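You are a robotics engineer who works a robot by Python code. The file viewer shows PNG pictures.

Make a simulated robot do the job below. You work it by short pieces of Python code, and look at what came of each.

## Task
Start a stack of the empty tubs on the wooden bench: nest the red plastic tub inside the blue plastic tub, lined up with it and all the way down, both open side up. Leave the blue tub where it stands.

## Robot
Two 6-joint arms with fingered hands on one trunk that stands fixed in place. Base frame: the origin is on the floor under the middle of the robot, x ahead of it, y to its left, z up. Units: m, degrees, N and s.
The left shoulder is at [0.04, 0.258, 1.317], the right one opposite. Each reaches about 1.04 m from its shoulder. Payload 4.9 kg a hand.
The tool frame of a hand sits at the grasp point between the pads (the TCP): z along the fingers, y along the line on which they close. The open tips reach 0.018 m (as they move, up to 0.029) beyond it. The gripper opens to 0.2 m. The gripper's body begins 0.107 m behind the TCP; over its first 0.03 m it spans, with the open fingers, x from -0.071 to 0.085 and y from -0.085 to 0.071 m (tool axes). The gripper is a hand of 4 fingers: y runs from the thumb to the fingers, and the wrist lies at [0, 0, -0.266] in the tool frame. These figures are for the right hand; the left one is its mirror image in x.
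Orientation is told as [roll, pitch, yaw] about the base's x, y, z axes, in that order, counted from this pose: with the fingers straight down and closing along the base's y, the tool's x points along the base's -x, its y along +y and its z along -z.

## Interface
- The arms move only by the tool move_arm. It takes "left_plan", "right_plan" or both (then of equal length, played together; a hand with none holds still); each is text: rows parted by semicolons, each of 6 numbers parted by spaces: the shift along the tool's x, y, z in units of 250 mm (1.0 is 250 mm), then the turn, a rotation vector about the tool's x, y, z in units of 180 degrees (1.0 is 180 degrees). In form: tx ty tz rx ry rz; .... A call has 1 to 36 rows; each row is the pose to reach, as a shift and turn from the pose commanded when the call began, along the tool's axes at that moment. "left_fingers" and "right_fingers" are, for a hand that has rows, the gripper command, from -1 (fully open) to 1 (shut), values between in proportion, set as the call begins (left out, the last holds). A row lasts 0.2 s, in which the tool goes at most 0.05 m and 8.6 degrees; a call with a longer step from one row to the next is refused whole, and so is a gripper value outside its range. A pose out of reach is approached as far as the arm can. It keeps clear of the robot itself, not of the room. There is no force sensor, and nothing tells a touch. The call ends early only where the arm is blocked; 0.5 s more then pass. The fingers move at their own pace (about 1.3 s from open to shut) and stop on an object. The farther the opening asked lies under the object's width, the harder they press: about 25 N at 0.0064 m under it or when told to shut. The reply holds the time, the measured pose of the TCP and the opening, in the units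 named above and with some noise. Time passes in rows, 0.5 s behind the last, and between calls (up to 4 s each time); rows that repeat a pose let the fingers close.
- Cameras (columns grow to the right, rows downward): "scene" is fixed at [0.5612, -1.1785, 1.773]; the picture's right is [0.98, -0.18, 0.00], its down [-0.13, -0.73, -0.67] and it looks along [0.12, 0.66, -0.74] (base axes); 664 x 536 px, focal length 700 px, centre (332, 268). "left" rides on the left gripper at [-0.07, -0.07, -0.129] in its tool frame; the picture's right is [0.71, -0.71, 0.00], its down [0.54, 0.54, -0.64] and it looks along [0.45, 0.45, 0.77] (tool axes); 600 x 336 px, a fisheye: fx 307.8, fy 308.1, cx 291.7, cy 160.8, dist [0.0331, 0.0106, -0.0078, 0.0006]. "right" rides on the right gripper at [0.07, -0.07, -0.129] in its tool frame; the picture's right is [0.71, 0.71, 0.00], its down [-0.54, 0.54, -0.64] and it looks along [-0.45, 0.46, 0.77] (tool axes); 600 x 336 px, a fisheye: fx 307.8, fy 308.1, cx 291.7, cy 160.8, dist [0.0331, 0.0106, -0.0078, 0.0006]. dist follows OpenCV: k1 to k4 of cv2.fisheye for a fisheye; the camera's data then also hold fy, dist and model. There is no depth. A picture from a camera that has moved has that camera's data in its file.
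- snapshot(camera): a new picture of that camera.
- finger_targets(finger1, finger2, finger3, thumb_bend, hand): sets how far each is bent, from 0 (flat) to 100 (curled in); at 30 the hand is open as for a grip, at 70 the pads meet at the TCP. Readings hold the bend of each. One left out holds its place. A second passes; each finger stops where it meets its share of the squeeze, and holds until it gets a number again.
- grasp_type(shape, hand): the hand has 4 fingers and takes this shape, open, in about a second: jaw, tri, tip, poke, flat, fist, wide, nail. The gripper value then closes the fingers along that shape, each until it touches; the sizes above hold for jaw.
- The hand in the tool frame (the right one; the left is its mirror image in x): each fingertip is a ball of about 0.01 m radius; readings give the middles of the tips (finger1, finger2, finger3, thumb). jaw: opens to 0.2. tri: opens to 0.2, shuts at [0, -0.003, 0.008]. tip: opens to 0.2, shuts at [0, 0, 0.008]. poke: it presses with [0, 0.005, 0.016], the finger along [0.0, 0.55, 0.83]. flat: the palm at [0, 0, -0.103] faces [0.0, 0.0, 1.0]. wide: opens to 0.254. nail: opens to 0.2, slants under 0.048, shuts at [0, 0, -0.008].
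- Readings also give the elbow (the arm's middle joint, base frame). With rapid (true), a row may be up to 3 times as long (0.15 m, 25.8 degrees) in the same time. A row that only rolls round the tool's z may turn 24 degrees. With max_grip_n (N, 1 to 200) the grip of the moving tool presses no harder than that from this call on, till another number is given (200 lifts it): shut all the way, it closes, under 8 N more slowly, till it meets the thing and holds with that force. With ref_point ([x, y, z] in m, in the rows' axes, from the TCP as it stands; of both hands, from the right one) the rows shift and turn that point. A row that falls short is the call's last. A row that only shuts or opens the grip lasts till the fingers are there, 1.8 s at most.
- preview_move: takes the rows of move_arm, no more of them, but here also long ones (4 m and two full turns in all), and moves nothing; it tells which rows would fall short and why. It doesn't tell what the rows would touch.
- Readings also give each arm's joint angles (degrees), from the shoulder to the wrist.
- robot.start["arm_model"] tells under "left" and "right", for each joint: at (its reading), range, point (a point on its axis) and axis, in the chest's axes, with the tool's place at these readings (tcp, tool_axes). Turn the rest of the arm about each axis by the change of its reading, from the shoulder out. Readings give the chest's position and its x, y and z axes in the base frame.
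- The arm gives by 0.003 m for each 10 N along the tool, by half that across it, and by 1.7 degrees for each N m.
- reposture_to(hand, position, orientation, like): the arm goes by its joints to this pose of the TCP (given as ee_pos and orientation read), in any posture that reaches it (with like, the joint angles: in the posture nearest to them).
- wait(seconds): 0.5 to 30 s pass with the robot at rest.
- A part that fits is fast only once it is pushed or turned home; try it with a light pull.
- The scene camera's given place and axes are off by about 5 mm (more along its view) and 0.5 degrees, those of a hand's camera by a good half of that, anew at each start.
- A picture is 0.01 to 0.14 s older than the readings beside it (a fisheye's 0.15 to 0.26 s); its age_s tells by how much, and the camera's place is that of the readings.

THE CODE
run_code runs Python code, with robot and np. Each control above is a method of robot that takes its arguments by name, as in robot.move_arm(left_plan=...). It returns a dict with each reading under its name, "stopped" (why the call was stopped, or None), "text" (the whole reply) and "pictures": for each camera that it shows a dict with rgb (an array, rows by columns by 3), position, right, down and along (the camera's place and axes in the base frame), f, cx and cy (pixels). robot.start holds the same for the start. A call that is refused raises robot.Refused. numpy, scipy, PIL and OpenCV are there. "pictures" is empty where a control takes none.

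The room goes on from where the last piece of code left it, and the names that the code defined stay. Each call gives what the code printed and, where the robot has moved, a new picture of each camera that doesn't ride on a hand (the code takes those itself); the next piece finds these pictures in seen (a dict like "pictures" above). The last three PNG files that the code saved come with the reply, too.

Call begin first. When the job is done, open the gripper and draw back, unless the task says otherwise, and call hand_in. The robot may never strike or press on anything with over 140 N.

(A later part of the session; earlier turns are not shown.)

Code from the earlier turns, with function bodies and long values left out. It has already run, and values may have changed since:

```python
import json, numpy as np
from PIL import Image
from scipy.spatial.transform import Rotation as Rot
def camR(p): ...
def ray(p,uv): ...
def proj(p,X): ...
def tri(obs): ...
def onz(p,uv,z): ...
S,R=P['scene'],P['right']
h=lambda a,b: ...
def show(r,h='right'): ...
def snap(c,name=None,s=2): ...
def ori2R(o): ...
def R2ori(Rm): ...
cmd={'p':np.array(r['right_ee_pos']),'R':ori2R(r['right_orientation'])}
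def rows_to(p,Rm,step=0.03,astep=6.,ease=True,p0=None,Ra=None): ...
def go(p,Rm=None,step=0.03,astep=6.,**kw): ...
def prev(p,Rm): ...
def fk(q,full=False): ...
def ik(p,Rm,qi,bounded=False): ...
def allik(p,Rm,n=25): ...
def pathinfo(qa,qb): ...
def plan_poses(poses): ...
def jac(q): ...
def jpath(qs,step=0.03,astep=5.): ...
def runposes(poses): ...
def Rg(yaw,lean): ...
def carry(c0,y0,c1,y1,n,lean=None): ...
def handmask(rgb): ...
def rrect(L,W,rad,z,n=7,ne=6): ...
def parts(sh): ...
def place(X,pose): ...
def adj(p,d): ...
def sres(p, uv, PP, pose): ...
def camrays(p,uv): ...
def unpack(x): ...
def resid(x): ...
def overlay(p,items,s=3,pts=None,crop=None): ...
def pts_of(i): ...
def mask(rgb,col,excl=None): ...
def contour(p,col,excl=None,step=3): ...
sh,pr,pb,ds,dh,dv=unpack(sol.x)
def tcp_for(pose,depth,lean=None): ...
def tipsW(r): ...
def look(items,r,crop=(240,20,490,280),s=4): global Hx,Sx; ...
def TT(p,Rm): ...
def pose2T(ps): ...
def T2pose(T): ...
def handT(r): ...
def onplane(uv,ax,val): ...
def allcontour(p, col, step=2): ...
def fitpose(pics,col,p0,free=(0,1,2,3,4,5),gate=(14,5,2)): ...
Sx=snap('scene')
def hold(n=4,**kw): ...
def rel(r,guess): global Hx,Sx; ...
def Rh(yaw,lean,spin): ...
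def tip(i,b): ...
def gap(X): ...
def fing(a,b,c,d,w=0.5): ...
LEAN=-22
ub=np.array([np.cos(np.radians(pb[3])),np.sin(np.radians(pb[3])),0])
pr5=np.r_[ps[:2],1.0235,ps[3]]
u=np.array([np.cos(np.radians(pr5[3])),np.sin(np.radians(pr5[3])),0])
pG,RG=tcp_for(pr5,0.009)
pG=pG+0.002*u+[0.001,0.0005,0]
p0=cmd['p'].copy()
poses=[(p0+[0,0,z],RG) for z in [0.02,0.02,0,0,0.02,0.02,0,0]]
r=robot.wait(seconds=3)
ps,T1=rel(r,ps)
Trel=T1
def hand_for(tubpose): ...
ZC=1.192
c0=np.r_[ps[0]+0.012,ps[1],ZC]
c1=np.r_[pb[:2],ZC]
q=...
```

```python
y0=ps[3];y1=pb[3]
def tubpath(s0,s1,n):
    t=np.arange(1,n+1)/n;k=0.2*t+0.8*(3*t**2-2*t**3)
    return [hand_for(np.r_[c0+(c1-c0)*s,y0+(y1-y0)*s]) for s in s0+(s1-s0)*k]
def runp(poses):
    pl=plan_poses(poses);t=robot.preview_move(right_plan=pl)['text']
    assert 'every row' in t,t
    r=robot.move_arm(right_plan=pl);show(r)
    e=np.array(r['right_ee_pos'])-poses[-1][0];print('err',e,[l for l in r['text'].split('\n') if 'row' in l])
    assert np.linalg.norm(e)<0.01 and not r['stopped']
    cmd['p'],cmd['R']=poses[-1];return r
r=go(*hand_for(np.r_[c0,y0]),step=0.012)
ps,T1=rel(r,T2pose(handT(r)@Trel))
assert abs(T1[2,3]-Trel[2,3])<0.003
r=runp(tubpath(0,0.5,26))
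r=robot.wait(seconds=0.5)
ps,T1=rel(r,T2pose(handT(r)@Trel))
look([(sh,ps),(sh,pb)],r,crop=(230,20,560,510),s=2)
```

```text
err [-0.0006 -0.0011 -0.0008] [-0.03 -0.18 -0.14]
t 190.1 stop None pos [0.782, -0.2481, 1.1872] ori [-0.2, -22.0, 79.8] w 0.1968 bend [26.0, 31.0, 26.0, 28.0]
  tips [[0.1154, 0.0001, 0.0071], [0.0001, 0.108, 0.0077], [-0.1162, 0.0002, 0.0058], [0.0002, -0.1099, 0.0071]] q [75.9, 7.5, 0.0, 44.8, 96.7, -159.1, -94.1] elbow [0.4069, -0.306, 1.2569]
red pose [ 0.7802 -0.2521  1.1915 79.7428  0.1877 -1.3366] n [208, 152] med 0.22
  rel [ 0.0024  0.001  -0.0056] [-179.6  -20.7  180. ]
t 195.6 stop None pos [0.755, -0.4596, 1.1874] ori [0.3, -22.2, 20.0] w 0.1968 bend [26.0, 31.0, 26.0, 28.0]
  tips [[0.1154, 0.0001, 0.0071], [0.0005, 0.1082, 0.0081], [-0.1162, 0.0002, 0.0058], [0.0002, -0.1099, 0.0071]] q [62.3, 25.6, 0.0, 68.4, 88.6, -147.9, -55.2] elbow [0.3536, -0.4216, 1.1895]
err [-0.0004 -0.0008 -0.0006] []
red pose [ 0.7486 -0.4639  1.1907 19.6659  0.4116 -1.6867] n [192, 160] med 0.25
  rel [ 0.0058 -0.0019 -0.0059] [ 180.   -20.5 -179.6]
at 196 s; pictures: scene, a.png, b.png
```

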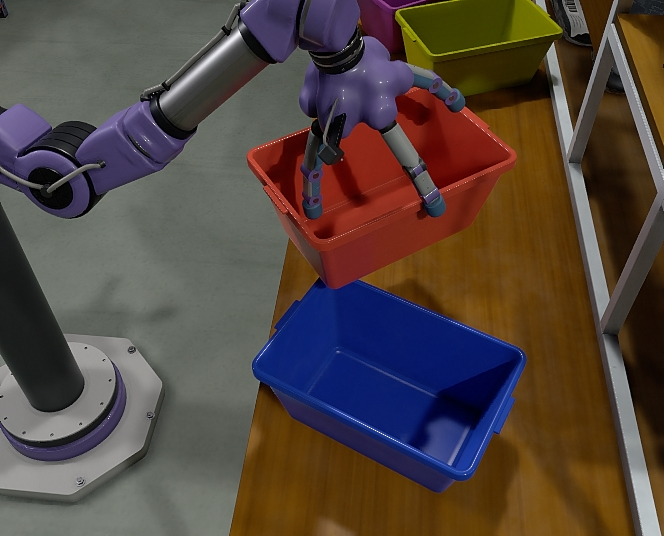

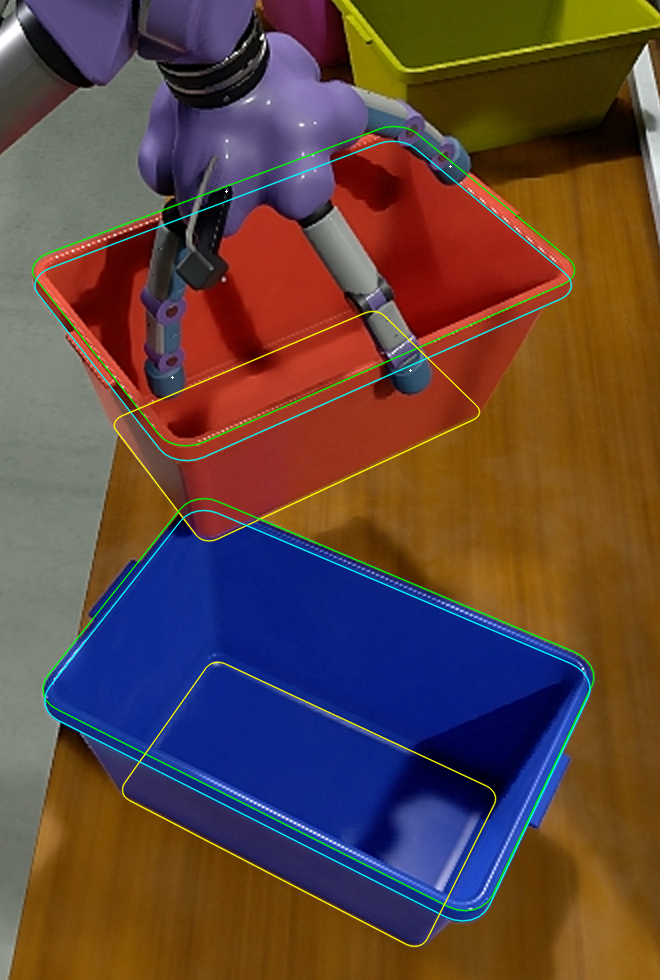

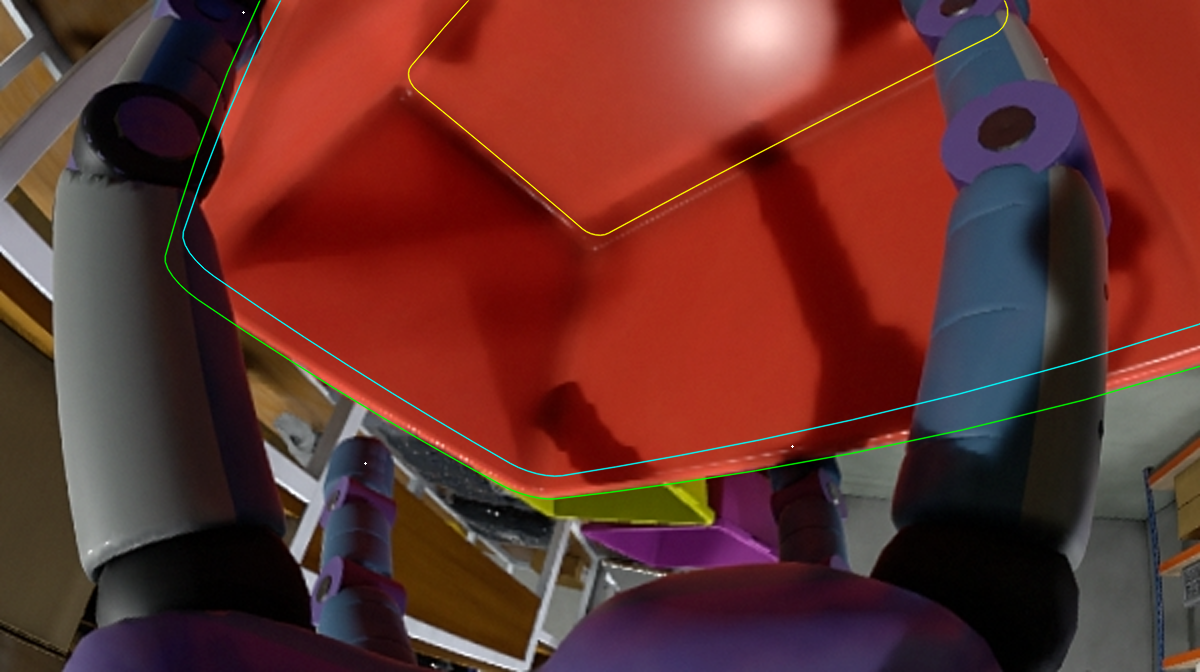

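```python
r=runp(tubpath(0.5,1,26))
r=robot.wait(seconds=0.5)
ps,T1=rel(r,T2pose(handT(r)@Trel))
print('scene only');pss=fitpose([Sx],'red',ps)
look([(sh,ps),(sh,pb)],r,crop=(230,130,580,510),s=3)
```

```text
t 201.7 stop None pos [0.7227, -0.6746, 1.1853] ori [0.3, -22.1, -40.4] w 0.1968 bend [26.0, 31.0, 26.0, 28.0]
  tips [[0.1154, 0.0001, 0.0071], [-0.0002, 0.1077, 0.0082], [-0.1162, 0.0002, 0.0058], [0.0002, -0.1099, 0.0071]] q [66.8, 34.6, 0.0, 56.2, 57.9, -131.9, -27.0] elbow [0.3361, -0.4687, 1.2276]
err [-0.0009 -0.0021 -0.0027] []
red pose [  0.7163  -0.6729   1.1909 -40.6152   0.8856  -1.6357] n [199, 290] med 0.28
  rel [ 0.0032 -0.003  -0.0076] [-179.5  -20.5 -179.8]
scene only
red pose [  0.7171  -0.6716   1.1886 -40.7257   0.6614  -2.0284] n [293] med 0.15
at 202 s; pictures: scene, a.png, b.png
```

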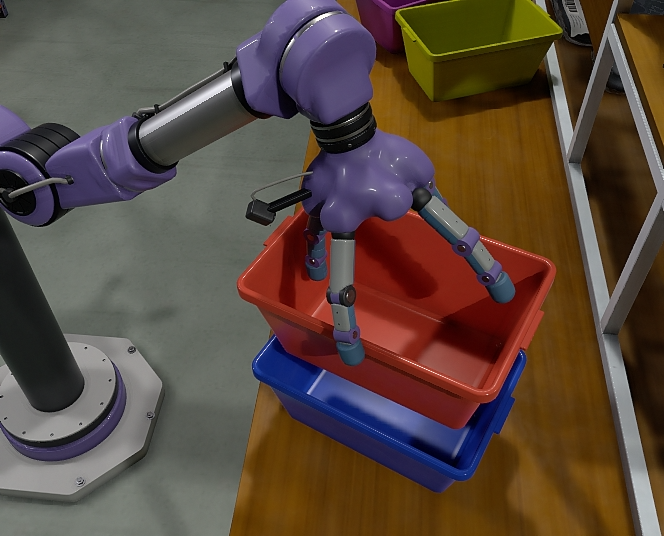

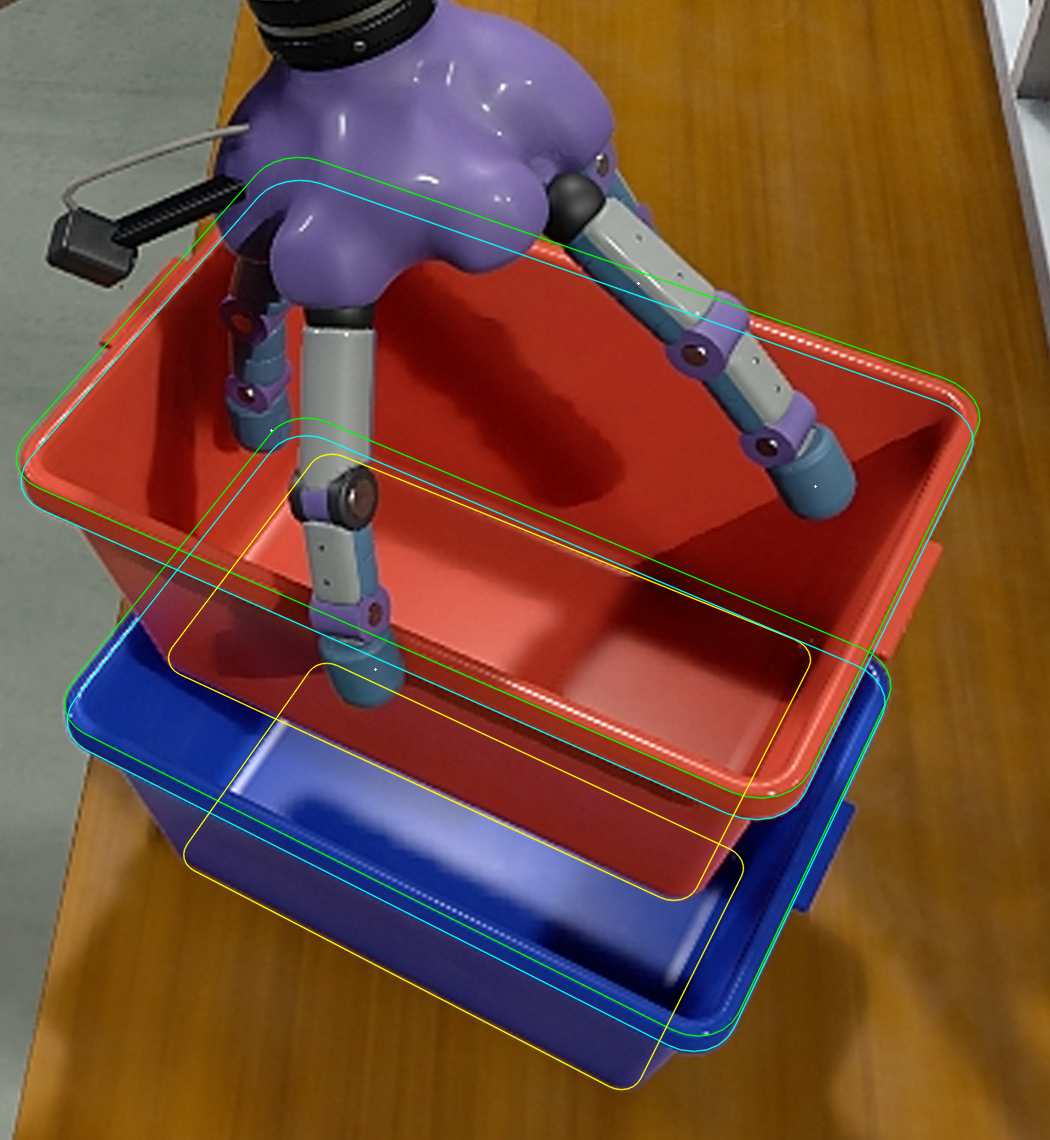

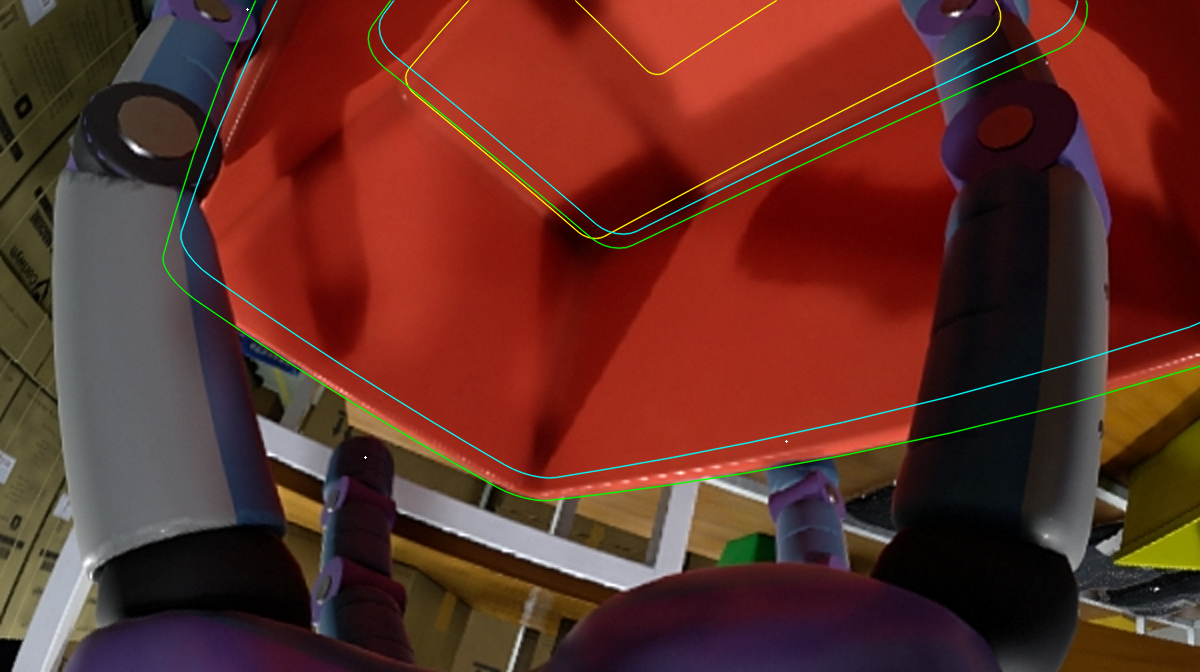

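```python
Rn=Rot.from_rotvec(np.radians(-0.5)*ub).as_matrix()@Rg(-40.3,-20.6)
r=go(cmd['p']+[0.003,0.003,-0.105],Rn,step=0.012)
r=robot.wait(seconds=0.5)
ps,T1=rel(r,T2pose(handT(r)@T1))
pss=fitpose([Sx],'red',ps);print('blue',np.array(pb))
look([(sh,ps),(sh,pb)],r,crop=(230,170,580,510),s=3)
```

```text
err [-0.0004 -0.0019 -0.0019] [ 0.02 -0.02  0.02]
t 205.0 stop None pos [0.7262, -0.6714, 1.0811] ori [-0.5, -20.6, -40.1] w 0.1968 bend [26.0, 31.0, 26.0, 28.0]
  tips [[0.1154, 0.0001, 0.0071], [0.0004, 0.1081, 0.008], [-0.1162, 0.0002, 0.0058], [0.0002, -0.1099, 0.0071]] q [56.7, 34.6, 0.0, 57.1, 54.4, -120.9, -31.0] elbow [0.3167, -0.4698, 1.1752]
red pose [  0.7212  -0.6666   1.0848 -40.6752  -0.2722  -0.9911] n [212, 175] med 0.32
  rel [ 0.0052  0.0001 -0.0056] [-180.   -19.6 -179.6]
red pose [  0.7221  -0.6643   1.0754 -40.7571   6.3459   2.3572] n [196] med 0.48
blue [  0.7198  -0.6694   1.0234 -40.616 ]
at 206 s; pictures: scene, a.png, b.png
```

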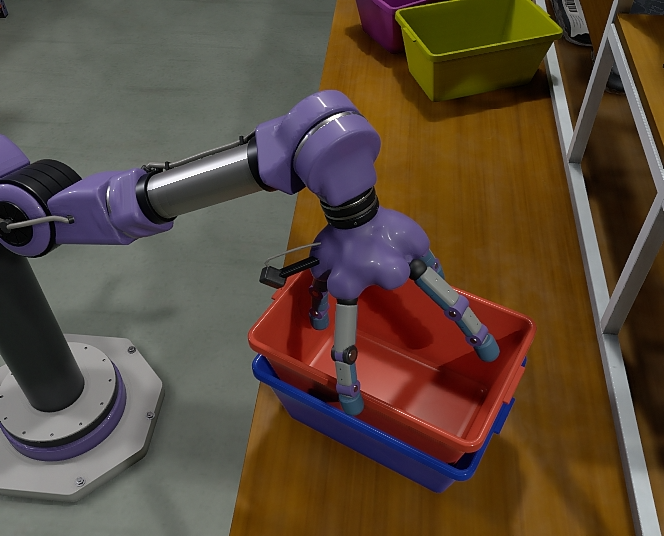

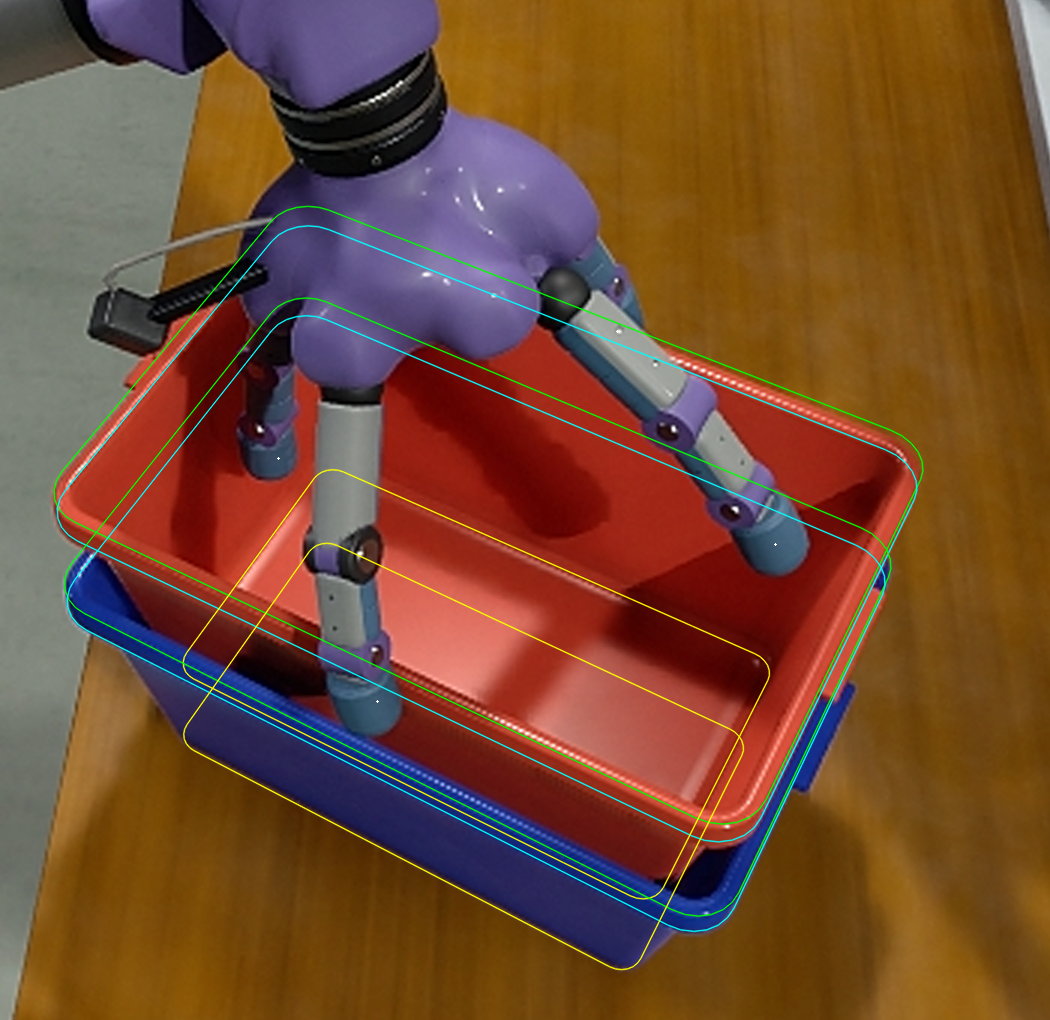

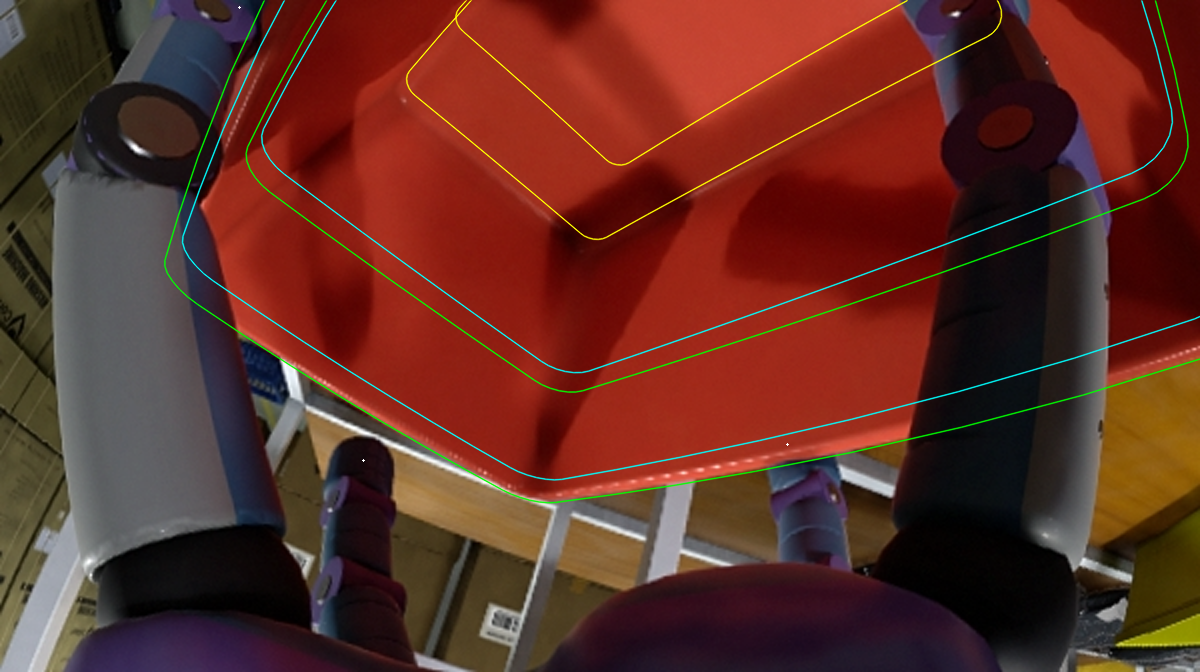

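```python
def crop(p,name,box=(230,220,560,510),s=3):
    im=Image.fromarray(p['rgb'][box[1]:box[3],box[0]:box[2]]);im.resize((im.width*s,im.height*s),Image.LANCZOS).save(name)
r=go(cmd['p']+[-0.0005,-0.001,-0.028],Rn,step=0.007)
ps,T1=rel(r,T2pose(handT(r)@T1));crop(Sx,'a.png')
r=go(cmd['p']+[0,0,-0.008],Rn,step=0.003)
ps,T1=rel(r,T2pose(handT(r)@T1));crop(Sx,'b.png')
pbn=fitpose([Sx],'blue',pb,free=(0,1,3),gate=(4,2))
```

```text
err [ 0.0004 -0.0007 -0.002 ] [ 0.02 -0.02  0.02]
t 207.0 stop None pos [0.7265, -0.6712, 1.053] ori [-0.5, -20.6, -40.1] w 0.1968 bend [26.0, 31.0, 26.0, 28.0]
  tips [[0.1154, 0.0001, 0.0071], [-0.0008, 0.1073, 0.008], [-0.1162, 0.0002, 0.0058], [0.0002, -0.1099, 0.0071]] q [54.1, 34.7, 0.0, 57.0, 53.3, -117.3, -32.3] elbow [0.3083, -0.4718, 1.162]
red pose [  0.7202  -0.6688   1.0579 -41.1157  -0.287   -1.7077] n [211, 161] med 0.20
  rel [ 0.0043 -0.0023 -0.0069] [ 179.9  -18.9 -179.1]
err [-0.0006 -0.0005 -0.0014] [ 0.02 -0.02  0.02]
t 208.1 stop None pos [0.7255, -0.671, 1.0456] ori [-0.5, -20.6, -40.1] w 0.1968 bend [26.0, 31.0, 26.0, 28.0]
  tips [[0.1154, 0.0001, 0.0071], [-0.0004, 0.1083, 0.0078], [-0.1162, 0.0002, 0.0058], [0.0002, -0.1099, 0.0071]] q [53.3, 34.7, 0.0, 57.1, 53.0, -116.2, -32.7] elbow [0.3078, -0.4724, 1.1609]
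red pose [  0.7201  -0.6684   1.049  -40.7895  -0.17    -0.986 ] n [212, 157] med 0.23
  rel [ 0.0042 -0.0015 -0.0052] [-179.9  -19.6 -179.4]
blue pose [  0.7207  -0.6705   1.0234 -40.6509   0.       0.    ] n [153] med 0.13
at 208 s; pictures: scene, a.png, b.png
```

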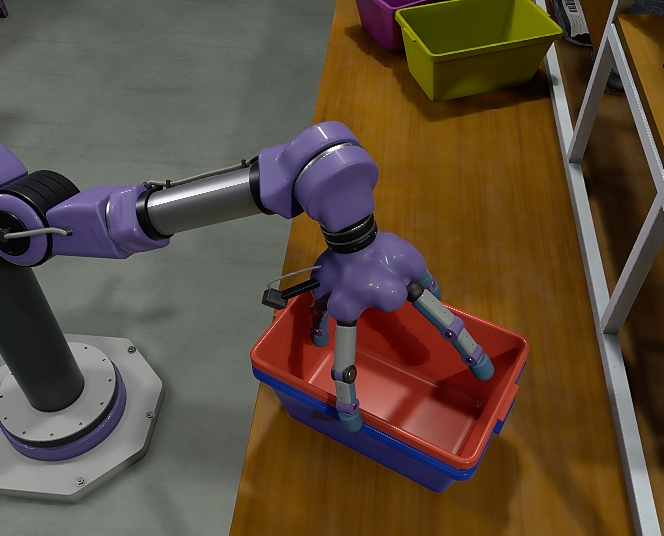

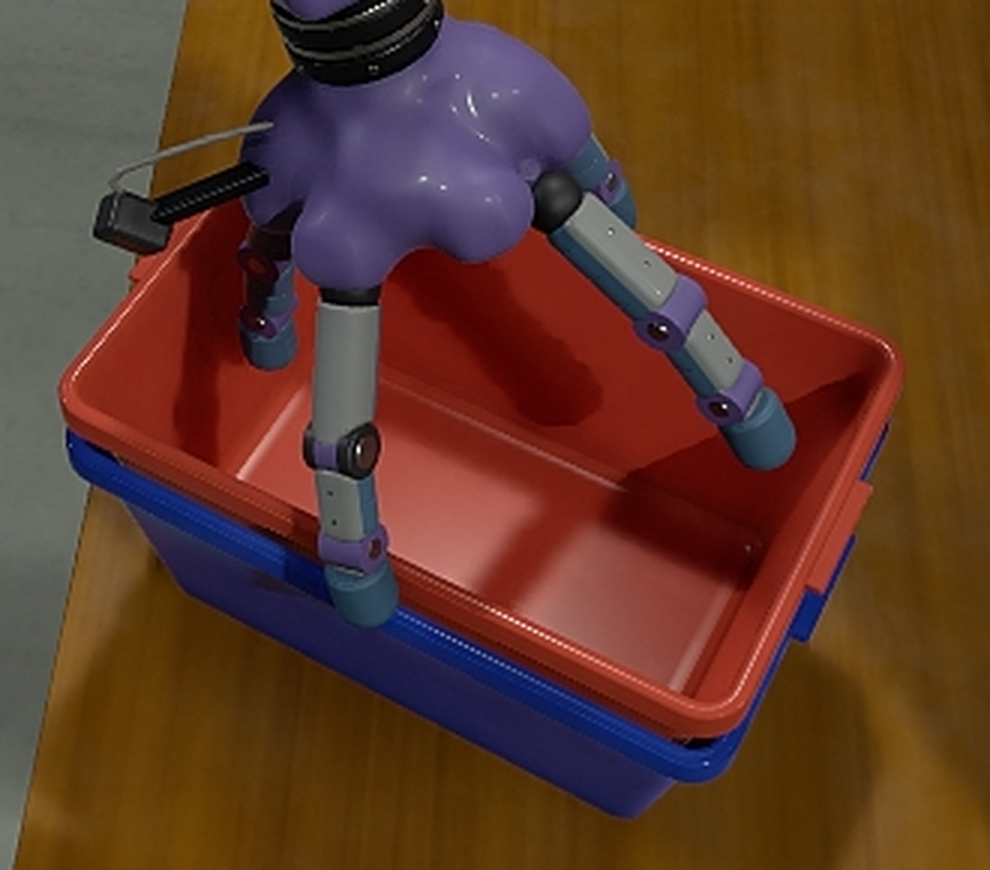

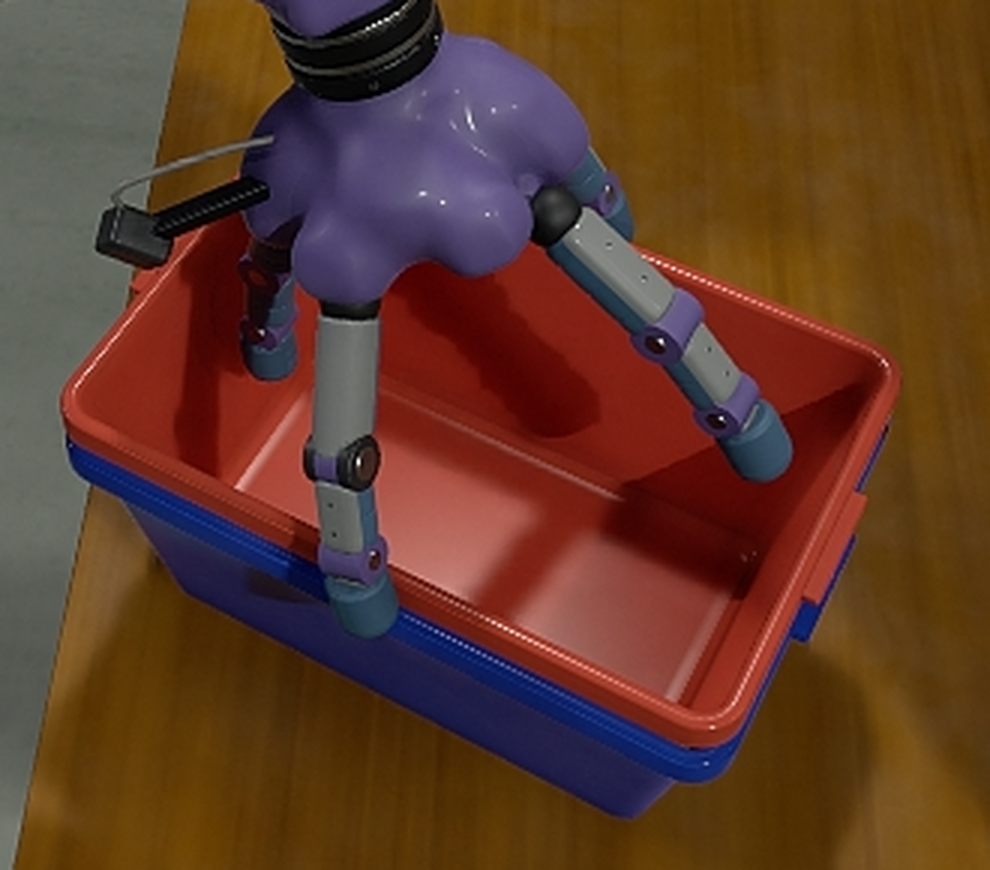

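```python
zprev=ps[2]
for k in range(4):
    r=go(cmd['p']+[0,0,-0.004],Rn,step=0.002);r=robot.wait(seconds=0.5)
    ps,T1=rel(r,T2pose(handT(r)@T1))
    print('>>> cmd z',cmd['p'][2],'hand z',r['right_ee_pos'][2],'tub z',ps[2])
    if r['right_ee_pos'][2]-cmd['p'][2]>0.001 or zprev-ps[2]<0.001: break
    zprev=ps[2]
crop(Sx,'a.png')
pbn=fitpose([Sx],'blue',pb,free=(0,1,3),gate=(4,2))
```

```text
err [-0.     -0.0017 -0.0023] [ 0.02 -0.02  0.02]
t 208.9 stop None pos [0.7261, -0.6722, 1.0407] ori [-0.5, -20.6, -40.1] w 0.1968 bend [26.0, 31.0, 26.0, 28.0]
  tips [[0.1154, 0.0001, 0.0071], [0.0001, 0.1079, 0.0084], [-0.1162, 0.0002, 0.0058], [0.0002, -0.1099, 0.0071]] q [53.0, 34.6, 0.0, 56.8, 52.7, -115.5, -33.0] elbow [0.3048, -0.4702, 1.1571]
red pose [  0.7202  -0.6687   1.0447 -40.667   -0.2609  -1.0397] n [213, 157] med 0.26
  rel [ 0.0049 -0.0013 -0.0061] [-179.9  -19.6 -179.6]
>>> cmd z 1.043034978947798 hand z 1.0408 tub z 1.0447377574529404
err [-0.0003 -0.0002 -0.0025] [-0.04 -0.1   0.02]
t 210.3 stop None pos [0.7258, -0.6707, 1.0365] ori [-0.5, -20.7, -40.1] w 0.1968 bend [26.0, 31.0, 26.0, 28.0]
  tips [[0.1154, 0.0001, 0.0071], [-0.0001, 0.1079, 0.0082], [-0.1162, 0.0002, 0.0058], [0.0002, -0.1099, 0.0071]] q [52.8, 34.5, 0.0, 56.8, 52.5, -115.0, -33.2] elbow [0.3064, -0.469, 1.1568]
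red pose [  0.7204  -0.6681   1.0403 -40.6324  -0.2914  -0.5901] n [214, 155] med 0.18
  rel [ 0.004  -0.0015 -0.0056] [-180.   -20.  -179.6]
>>> cmd z 1.039034978947798 hand z 1.0365 tub z 1.0403233847700386
err [-0.     -0.0003 -0.0027] [ 0.04 -0.3   0.09]
t 211.7 stop None pos [0.7261, -0.6708, 1.0323] ori [-0.3, -20.8, -40.1] w 0.1968 bend [26.0, 31.0, 26.0, 28.0]
  tips [[0.1154, 0.0001, 0.0071], [-0.0001, 0.1079, 0.0082], [-0.1162, 0.0002, 0.0058], [0.0002, -0.1099, 0.0071]] q [52.4, 34.6, 0.0, 56.8, 52.5, -114.5, -33.4] elbow [0.3031, -0.4701, 1.1554]
red pose [  0.7201  -0.6688   1.0385 -40.6625   0.0704  -0.0997] n [210, 157] med 0.24
  rel [ 0.0032 -0.0023 -0.008 ] [-179.8  -20.5 -179.6]
>>> cmd z 1.035034978947798 hand z 1.0322 tub z 1.038545421259305
err [-0.0014 -0.0004  0.0005] [ 0.1  -0.22 -0.01]
t 212.9 stop None pos [0.7247, -0.6709, 1.0315] ori [-0.3, -20.7, -40.2] w 0.1969 bend [26.0, 31.0, 26.0, 28.0]
  tips [[0.1154, 0.0001, 0.0071], [-0.0013, 0.108, 0.0084], [-0.1162, 0.0002, 0.0058], [0.0002, -0.1099, 0.0071]] q [52.1, 34.7, 0.0, 57.0, 52.7, -114.3, -33.4] elbow [0.3017, -0.4711, 1.1548]
red pose [  0.7199  -0.6686   1.0369 -40.8583   0.0357  -0.0009] n [212, 158] med 0.17
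  rel [ 0.0029 -0.0014 -0.0067] [-179.9  -20.8 -179.3]
>>> cmd z 1.031034978947798 hand z 1.0316 tub z 1.0368614350728842
blue pose [  0.7201  -0.6699   1.0234 -40.6974   0.       0.    ] n [122] med 0.09
at 213 s; pictures: scene, a.png
```

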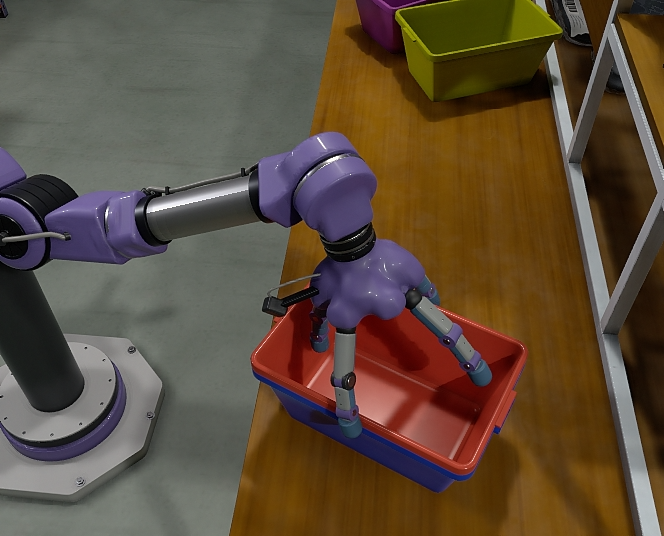

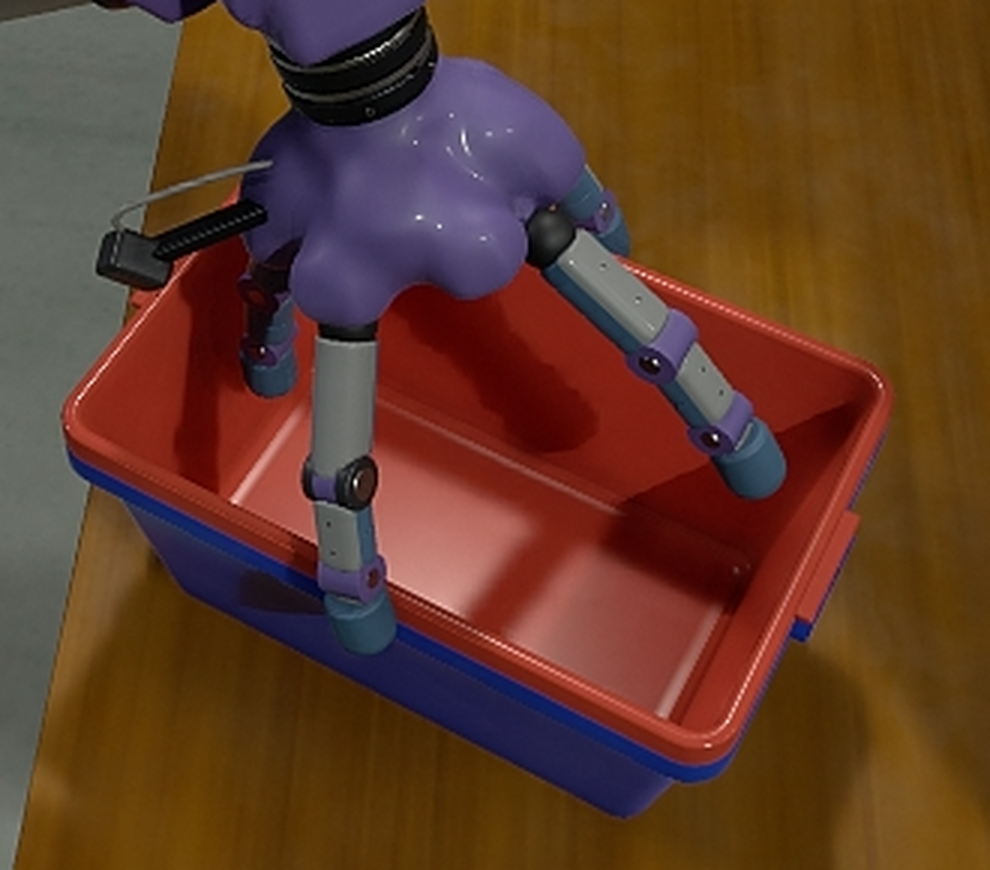

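```python
r=robot.finger_targets(finger2=17,thumb_bend=18,hand='right');r=robot.wait(seconds=1.5);show(r)
t=np.array(r['right_fingertips']);assert t[1,1]>0.12 and t[3,1]<-0.12
ps,T1=rel(r,ps)
r=go(cmd['p']+[0,0,0.02],Rn,step=0.006)
r=go(cmd['p']+[0,0,0.15],Rn,step=0.02)
crop(snap('scene'),'a.png')
```

```text
t 215.9 stop None pos [0.7246, -0.6718, 1.028] ori [-0.6, -20.6, -40.1] w 0.1576 bend [26.0, 17.0, 26.0, 0.0]
  tips [[0.1154, 0.0001, 0.0071], [0.0001, 0.1299, -0.0029], [-0.1153, 0.0002, 0.0063], [0.0006, -0.1286, -0.0023]] q [52.0, 34.6, 0.0, 56.8, 52.2, -114.0, -33.5] elbow [0.3018, -0.4712, 1.1514]
red pose [  0.7196  -0.6684   1.0367 -40.8472   0.1076   0.0361] n [252, 159] med 0.15
  rel [ 0.0026 -0.0008 -0.0103] [-179.5  -20.6 -179.4]
err [-0.0008 -0.0008 -0.0029] [-0.05  0.04 -0.01]
t 217.4 stop None pos [0.7253, -0.6713, 1.0481] ori [-0.6, -20.6, -40.1] w 0.1576 bend [26.0, 17.0, 26.0, 0.0]
  tips [[0.1154, 0.0001, 0.0071], [0.0001, 0.1299, -0.0029], [-0.1153, 0.0002, 0.0063], [0.0006, -0.1286, -0.0023]] q [53.6, 34.7, 0.0, 57.2, 53.3, -116.9, -32.4] elbow [0.3077, -0.4685, 1.1625]
err [ 0.0007 -0.0009 -0.0025] [ 0.02 -0.02  0.02]
t 219.8 stop None pos [0.7268, -0.6714, 1.1985] ori [-0.5, -20.6, -40.1] w 0.1576 bend [26.0, 17.0, 26.0, 0.0]
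  tips [[0.1154, 0.0001, 0.0071], [0.0001, 0.1299, -0.0029], [-0.1153, 0.0002, 0.0063], [0.0006, -0.1286, -0.0023]] q [70.5, 33.2, 0.0, 52.5, 56.0, -133.6, -27.2] elbow [0.345, -0.4648, 1.2417]
at 220 s; pictures: scene, a.png
```

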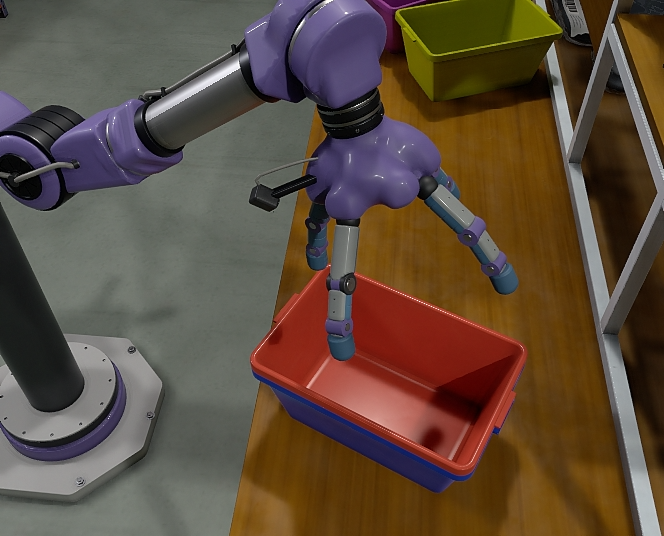

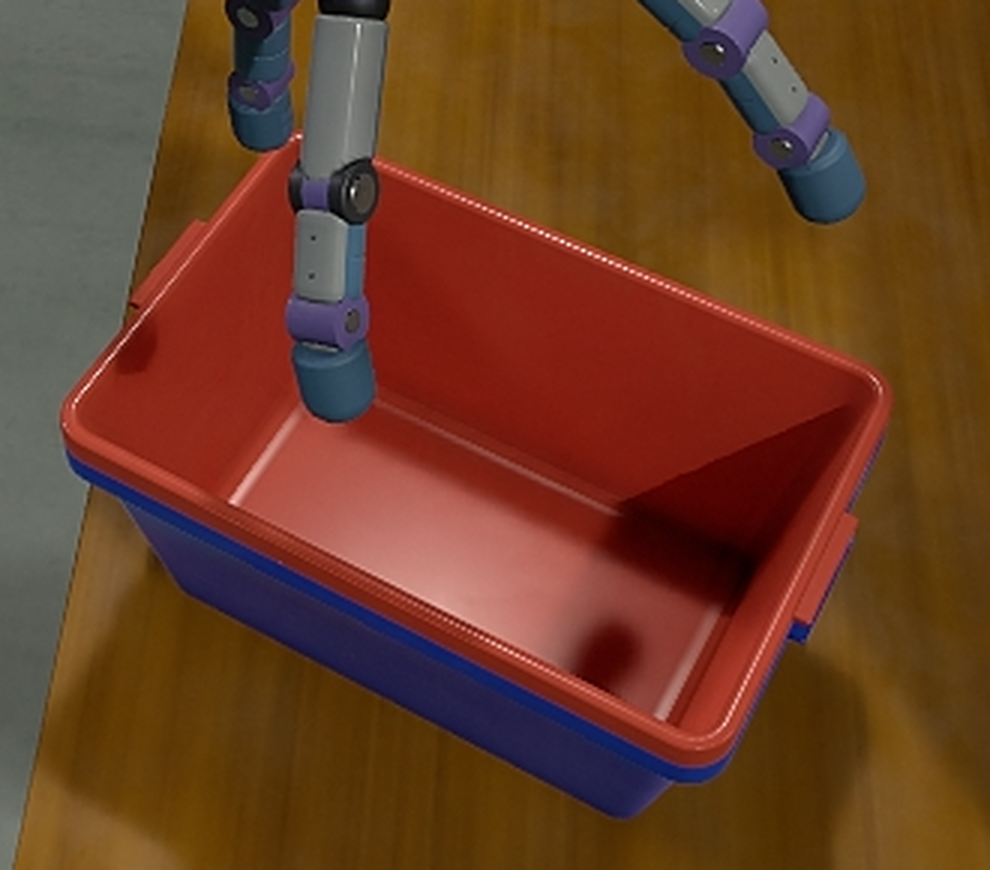

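```python
r=robot.grasp_type(shape='jaw',hand='right')
pF=np.array([0.52,-0.56,1.15]);RF=Rg(-65,-18)
print(ik(pF,RF,r['right_joint angles']));t=prev(pF,RF);print(t)
if 'every row' in t: r=go(pF,RF,step=0.025)
r=robot.wait(seconds=1)
Hx=snap('right');Sx=snap('scene')
ps=fitpose([Hx,Sx],'red',ps,gate=(4,2));pbn=fitpose([Sx],'blue',pb,free=(0,1,3),gate=(3,1.5));print('blue at start',np.array(pb))
Image.fromarray(np.clip(Hx['rgb']*1.3,0,255).astype(np.uint8)).resize((1500,840),Image.LANCZOS).save('b.png')
Image.fromarray(np.hstack([S['rgb'],Sx['rgb']])).save('a.png')
```

```text
(array([  27.39  ,   61.9794,    0.    ,  110.1398,  142.4399, -179.9976,
         75.0691]), np.float64(0.015148131160891124))
right hand would fall short: row 5, 6, 7, 8, 9, 10, 11 (row 5: joint 5 at its end (1 is at the shoulder); short by 0.016 m and 2.0 degrees; another posture of the arm reaches the last pose)
right fingertips at the last pose, as now bent (base frame): [[0.476, -0.469, 1.107], [0.62, -0.517, 1.141], [0.565, -0.659, 1.175], [0.421, -0.61, 1.14]]
red pose [  0.7184  -0.67     1.0373 -40.9747   0.0199  -0.2189] n [171, 219] med 0.18
blue pose [  0.7196  -0.67     1.0234 -40.8051   0.       0.    ] n [116] med 0.09
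blue at start [  0.7198  -0.6694   1.0234 -40.616 ]
at 222 s; pictures: scene, b.png, a.png
```

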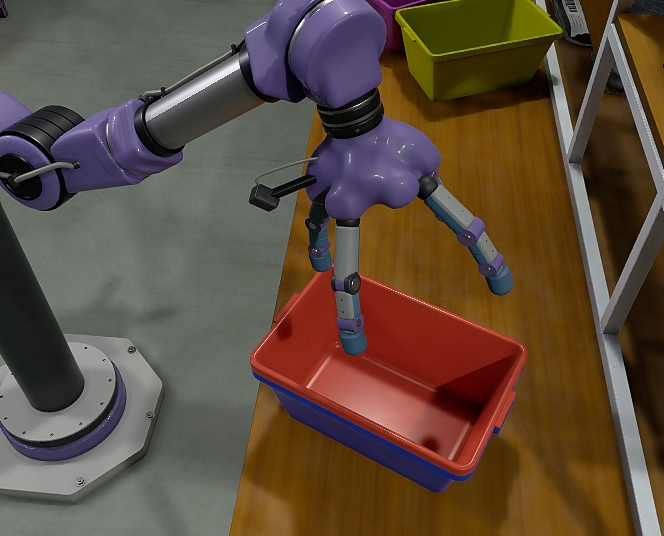

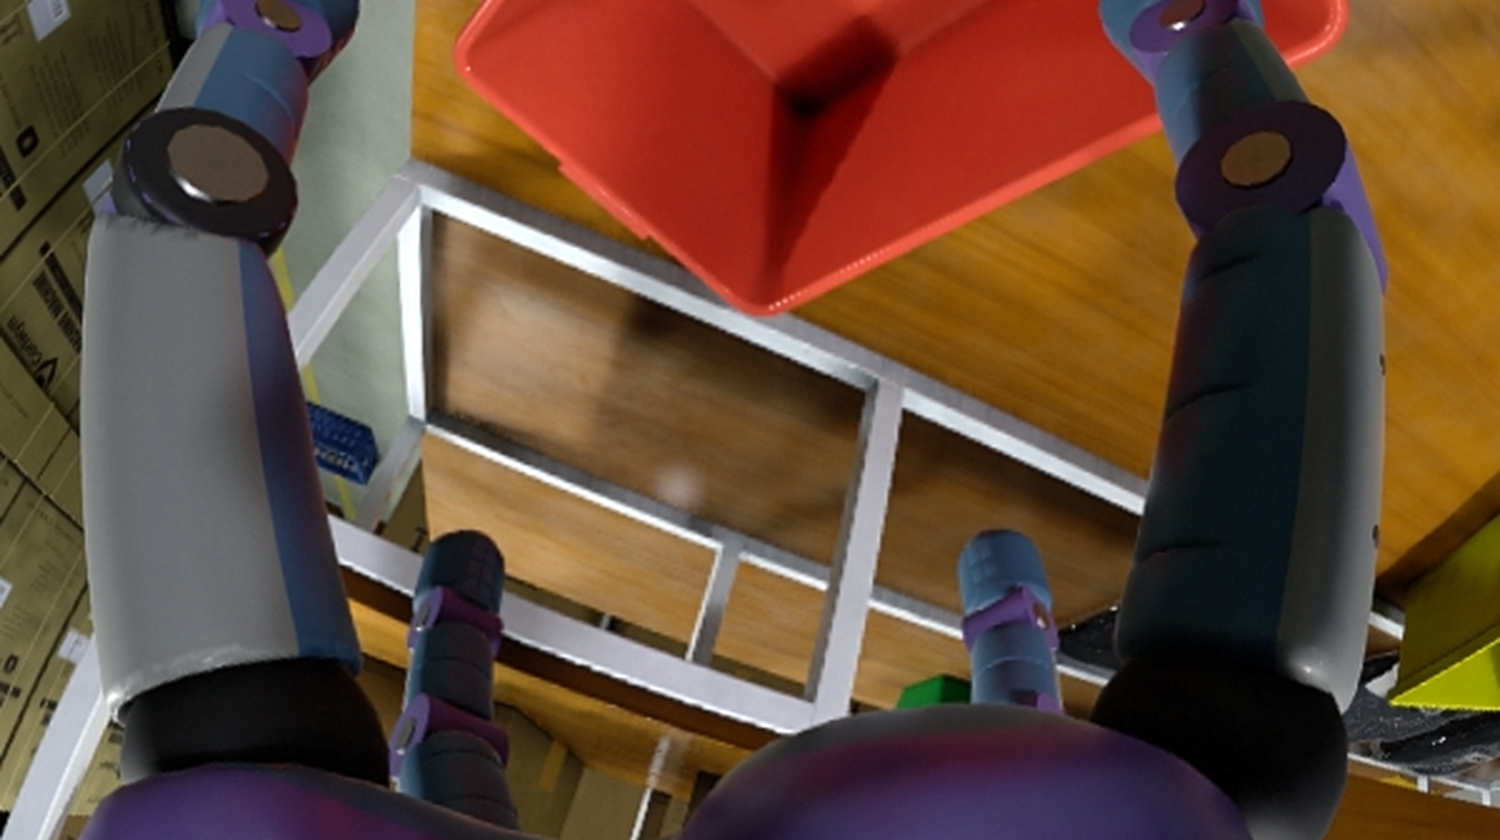

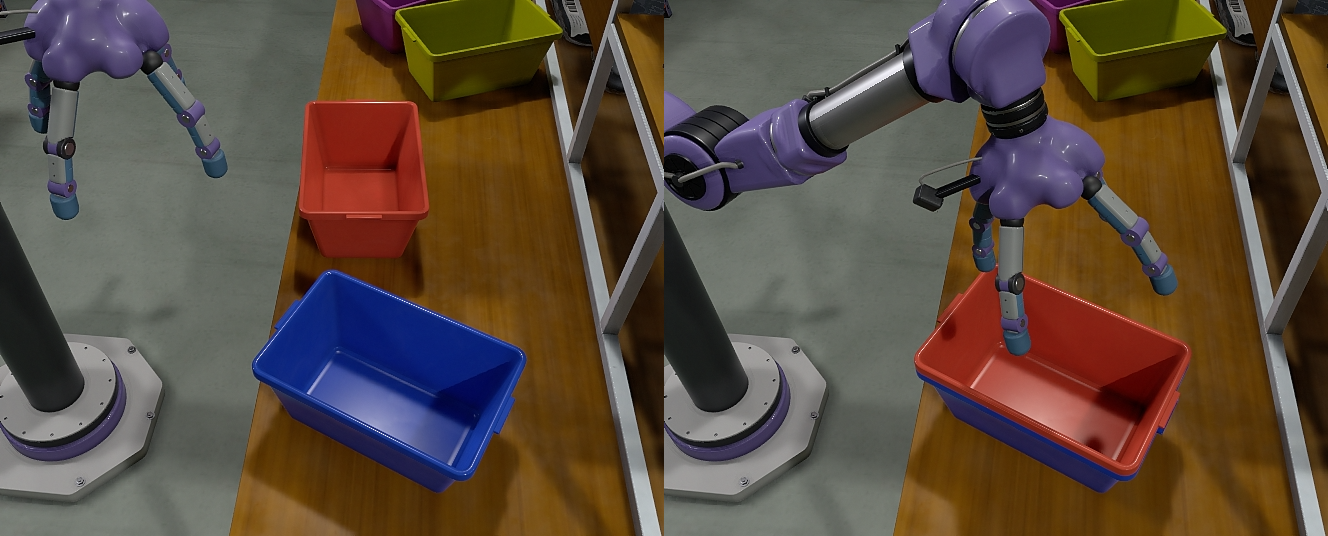

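```python
qc=np.array(r['right_joint angles']);qF=np.array([30,35,0,122,55,-115,-15.])
print(fk(qF)[0],pathinfo(qc,qF))
poses=jpath([qc,qF],step=0.02,astep=4)
assert min(p_[0][2] for p_ in poses)>1.18
r=runposes(poses)
r=robot.wait(seconds=2)
Sx=snap('scene');crop(Sx,'a.png')
ps=fitpose([Sx],'red',ps,free=(0,1,2,3),gate=(3,1.5));pbn=fitpose([Sx],'blue',pb,free=(0,1,3),gate=(3,1.5))
```

```text
[ 0.671  -0.4329  1.2382] ('dev 0.03 sink 0.00', array([ 0.63, -0.76,  1.13]), array([ 0.82, -0.33,  1.33]), array([ 0.22, -0.47,  1.07]))
14 every row is in reach
t 225.0 stop None pos [0.6707, -0.4339, 1.2366] ori [17.0, -57.2, -36.7] w 0.1996 bend [30.0, 30.0, 30.0, 30.0]
  tips [[0.1101, -0.0001, 0.0079], [-0.0002, 0.1095, 0.0083], [-0.1093, 0.0, 0.0082], [-0.0001, -0.1102, 0.0096]] q [29.7, 35.6, 0.0, 122.2, 55.2, -114.7, -14.7] elbow [0.2209, -0.4733, 1.0676]
[ 0.671  -0.4329  1.2382] []
red pose [  0.7189  -0.6692   1.0366 -40.9702   0.0199  -0.2189] n [239] med 0.12
blue pose [  0.7196  -0.67     1.0234 -40.7952   0.       0.    ] n [116] med 0.08
at 227 s; pictures: scene, a.png
```

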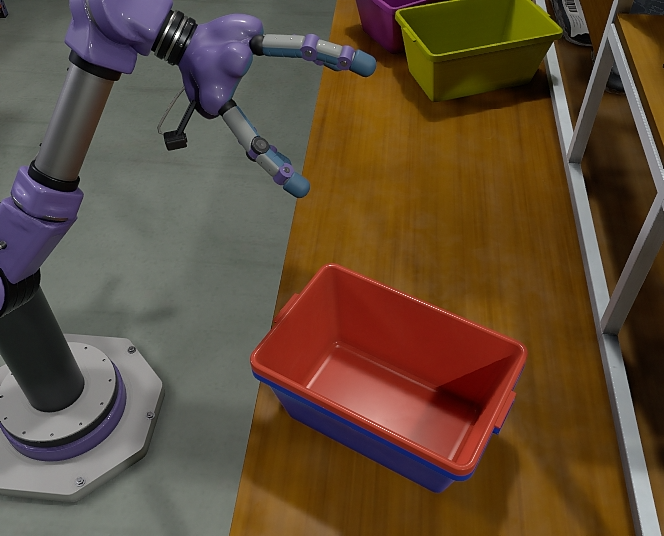

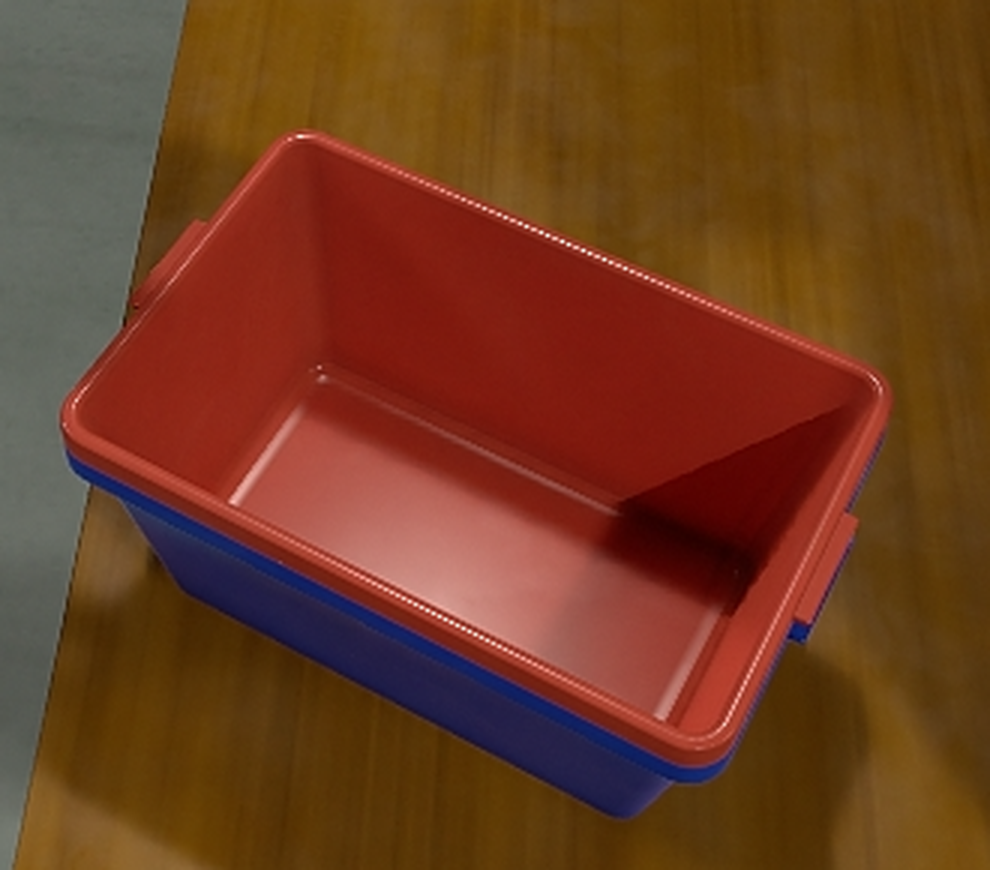

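Request:
hand_in()

```text
Handed in.
```

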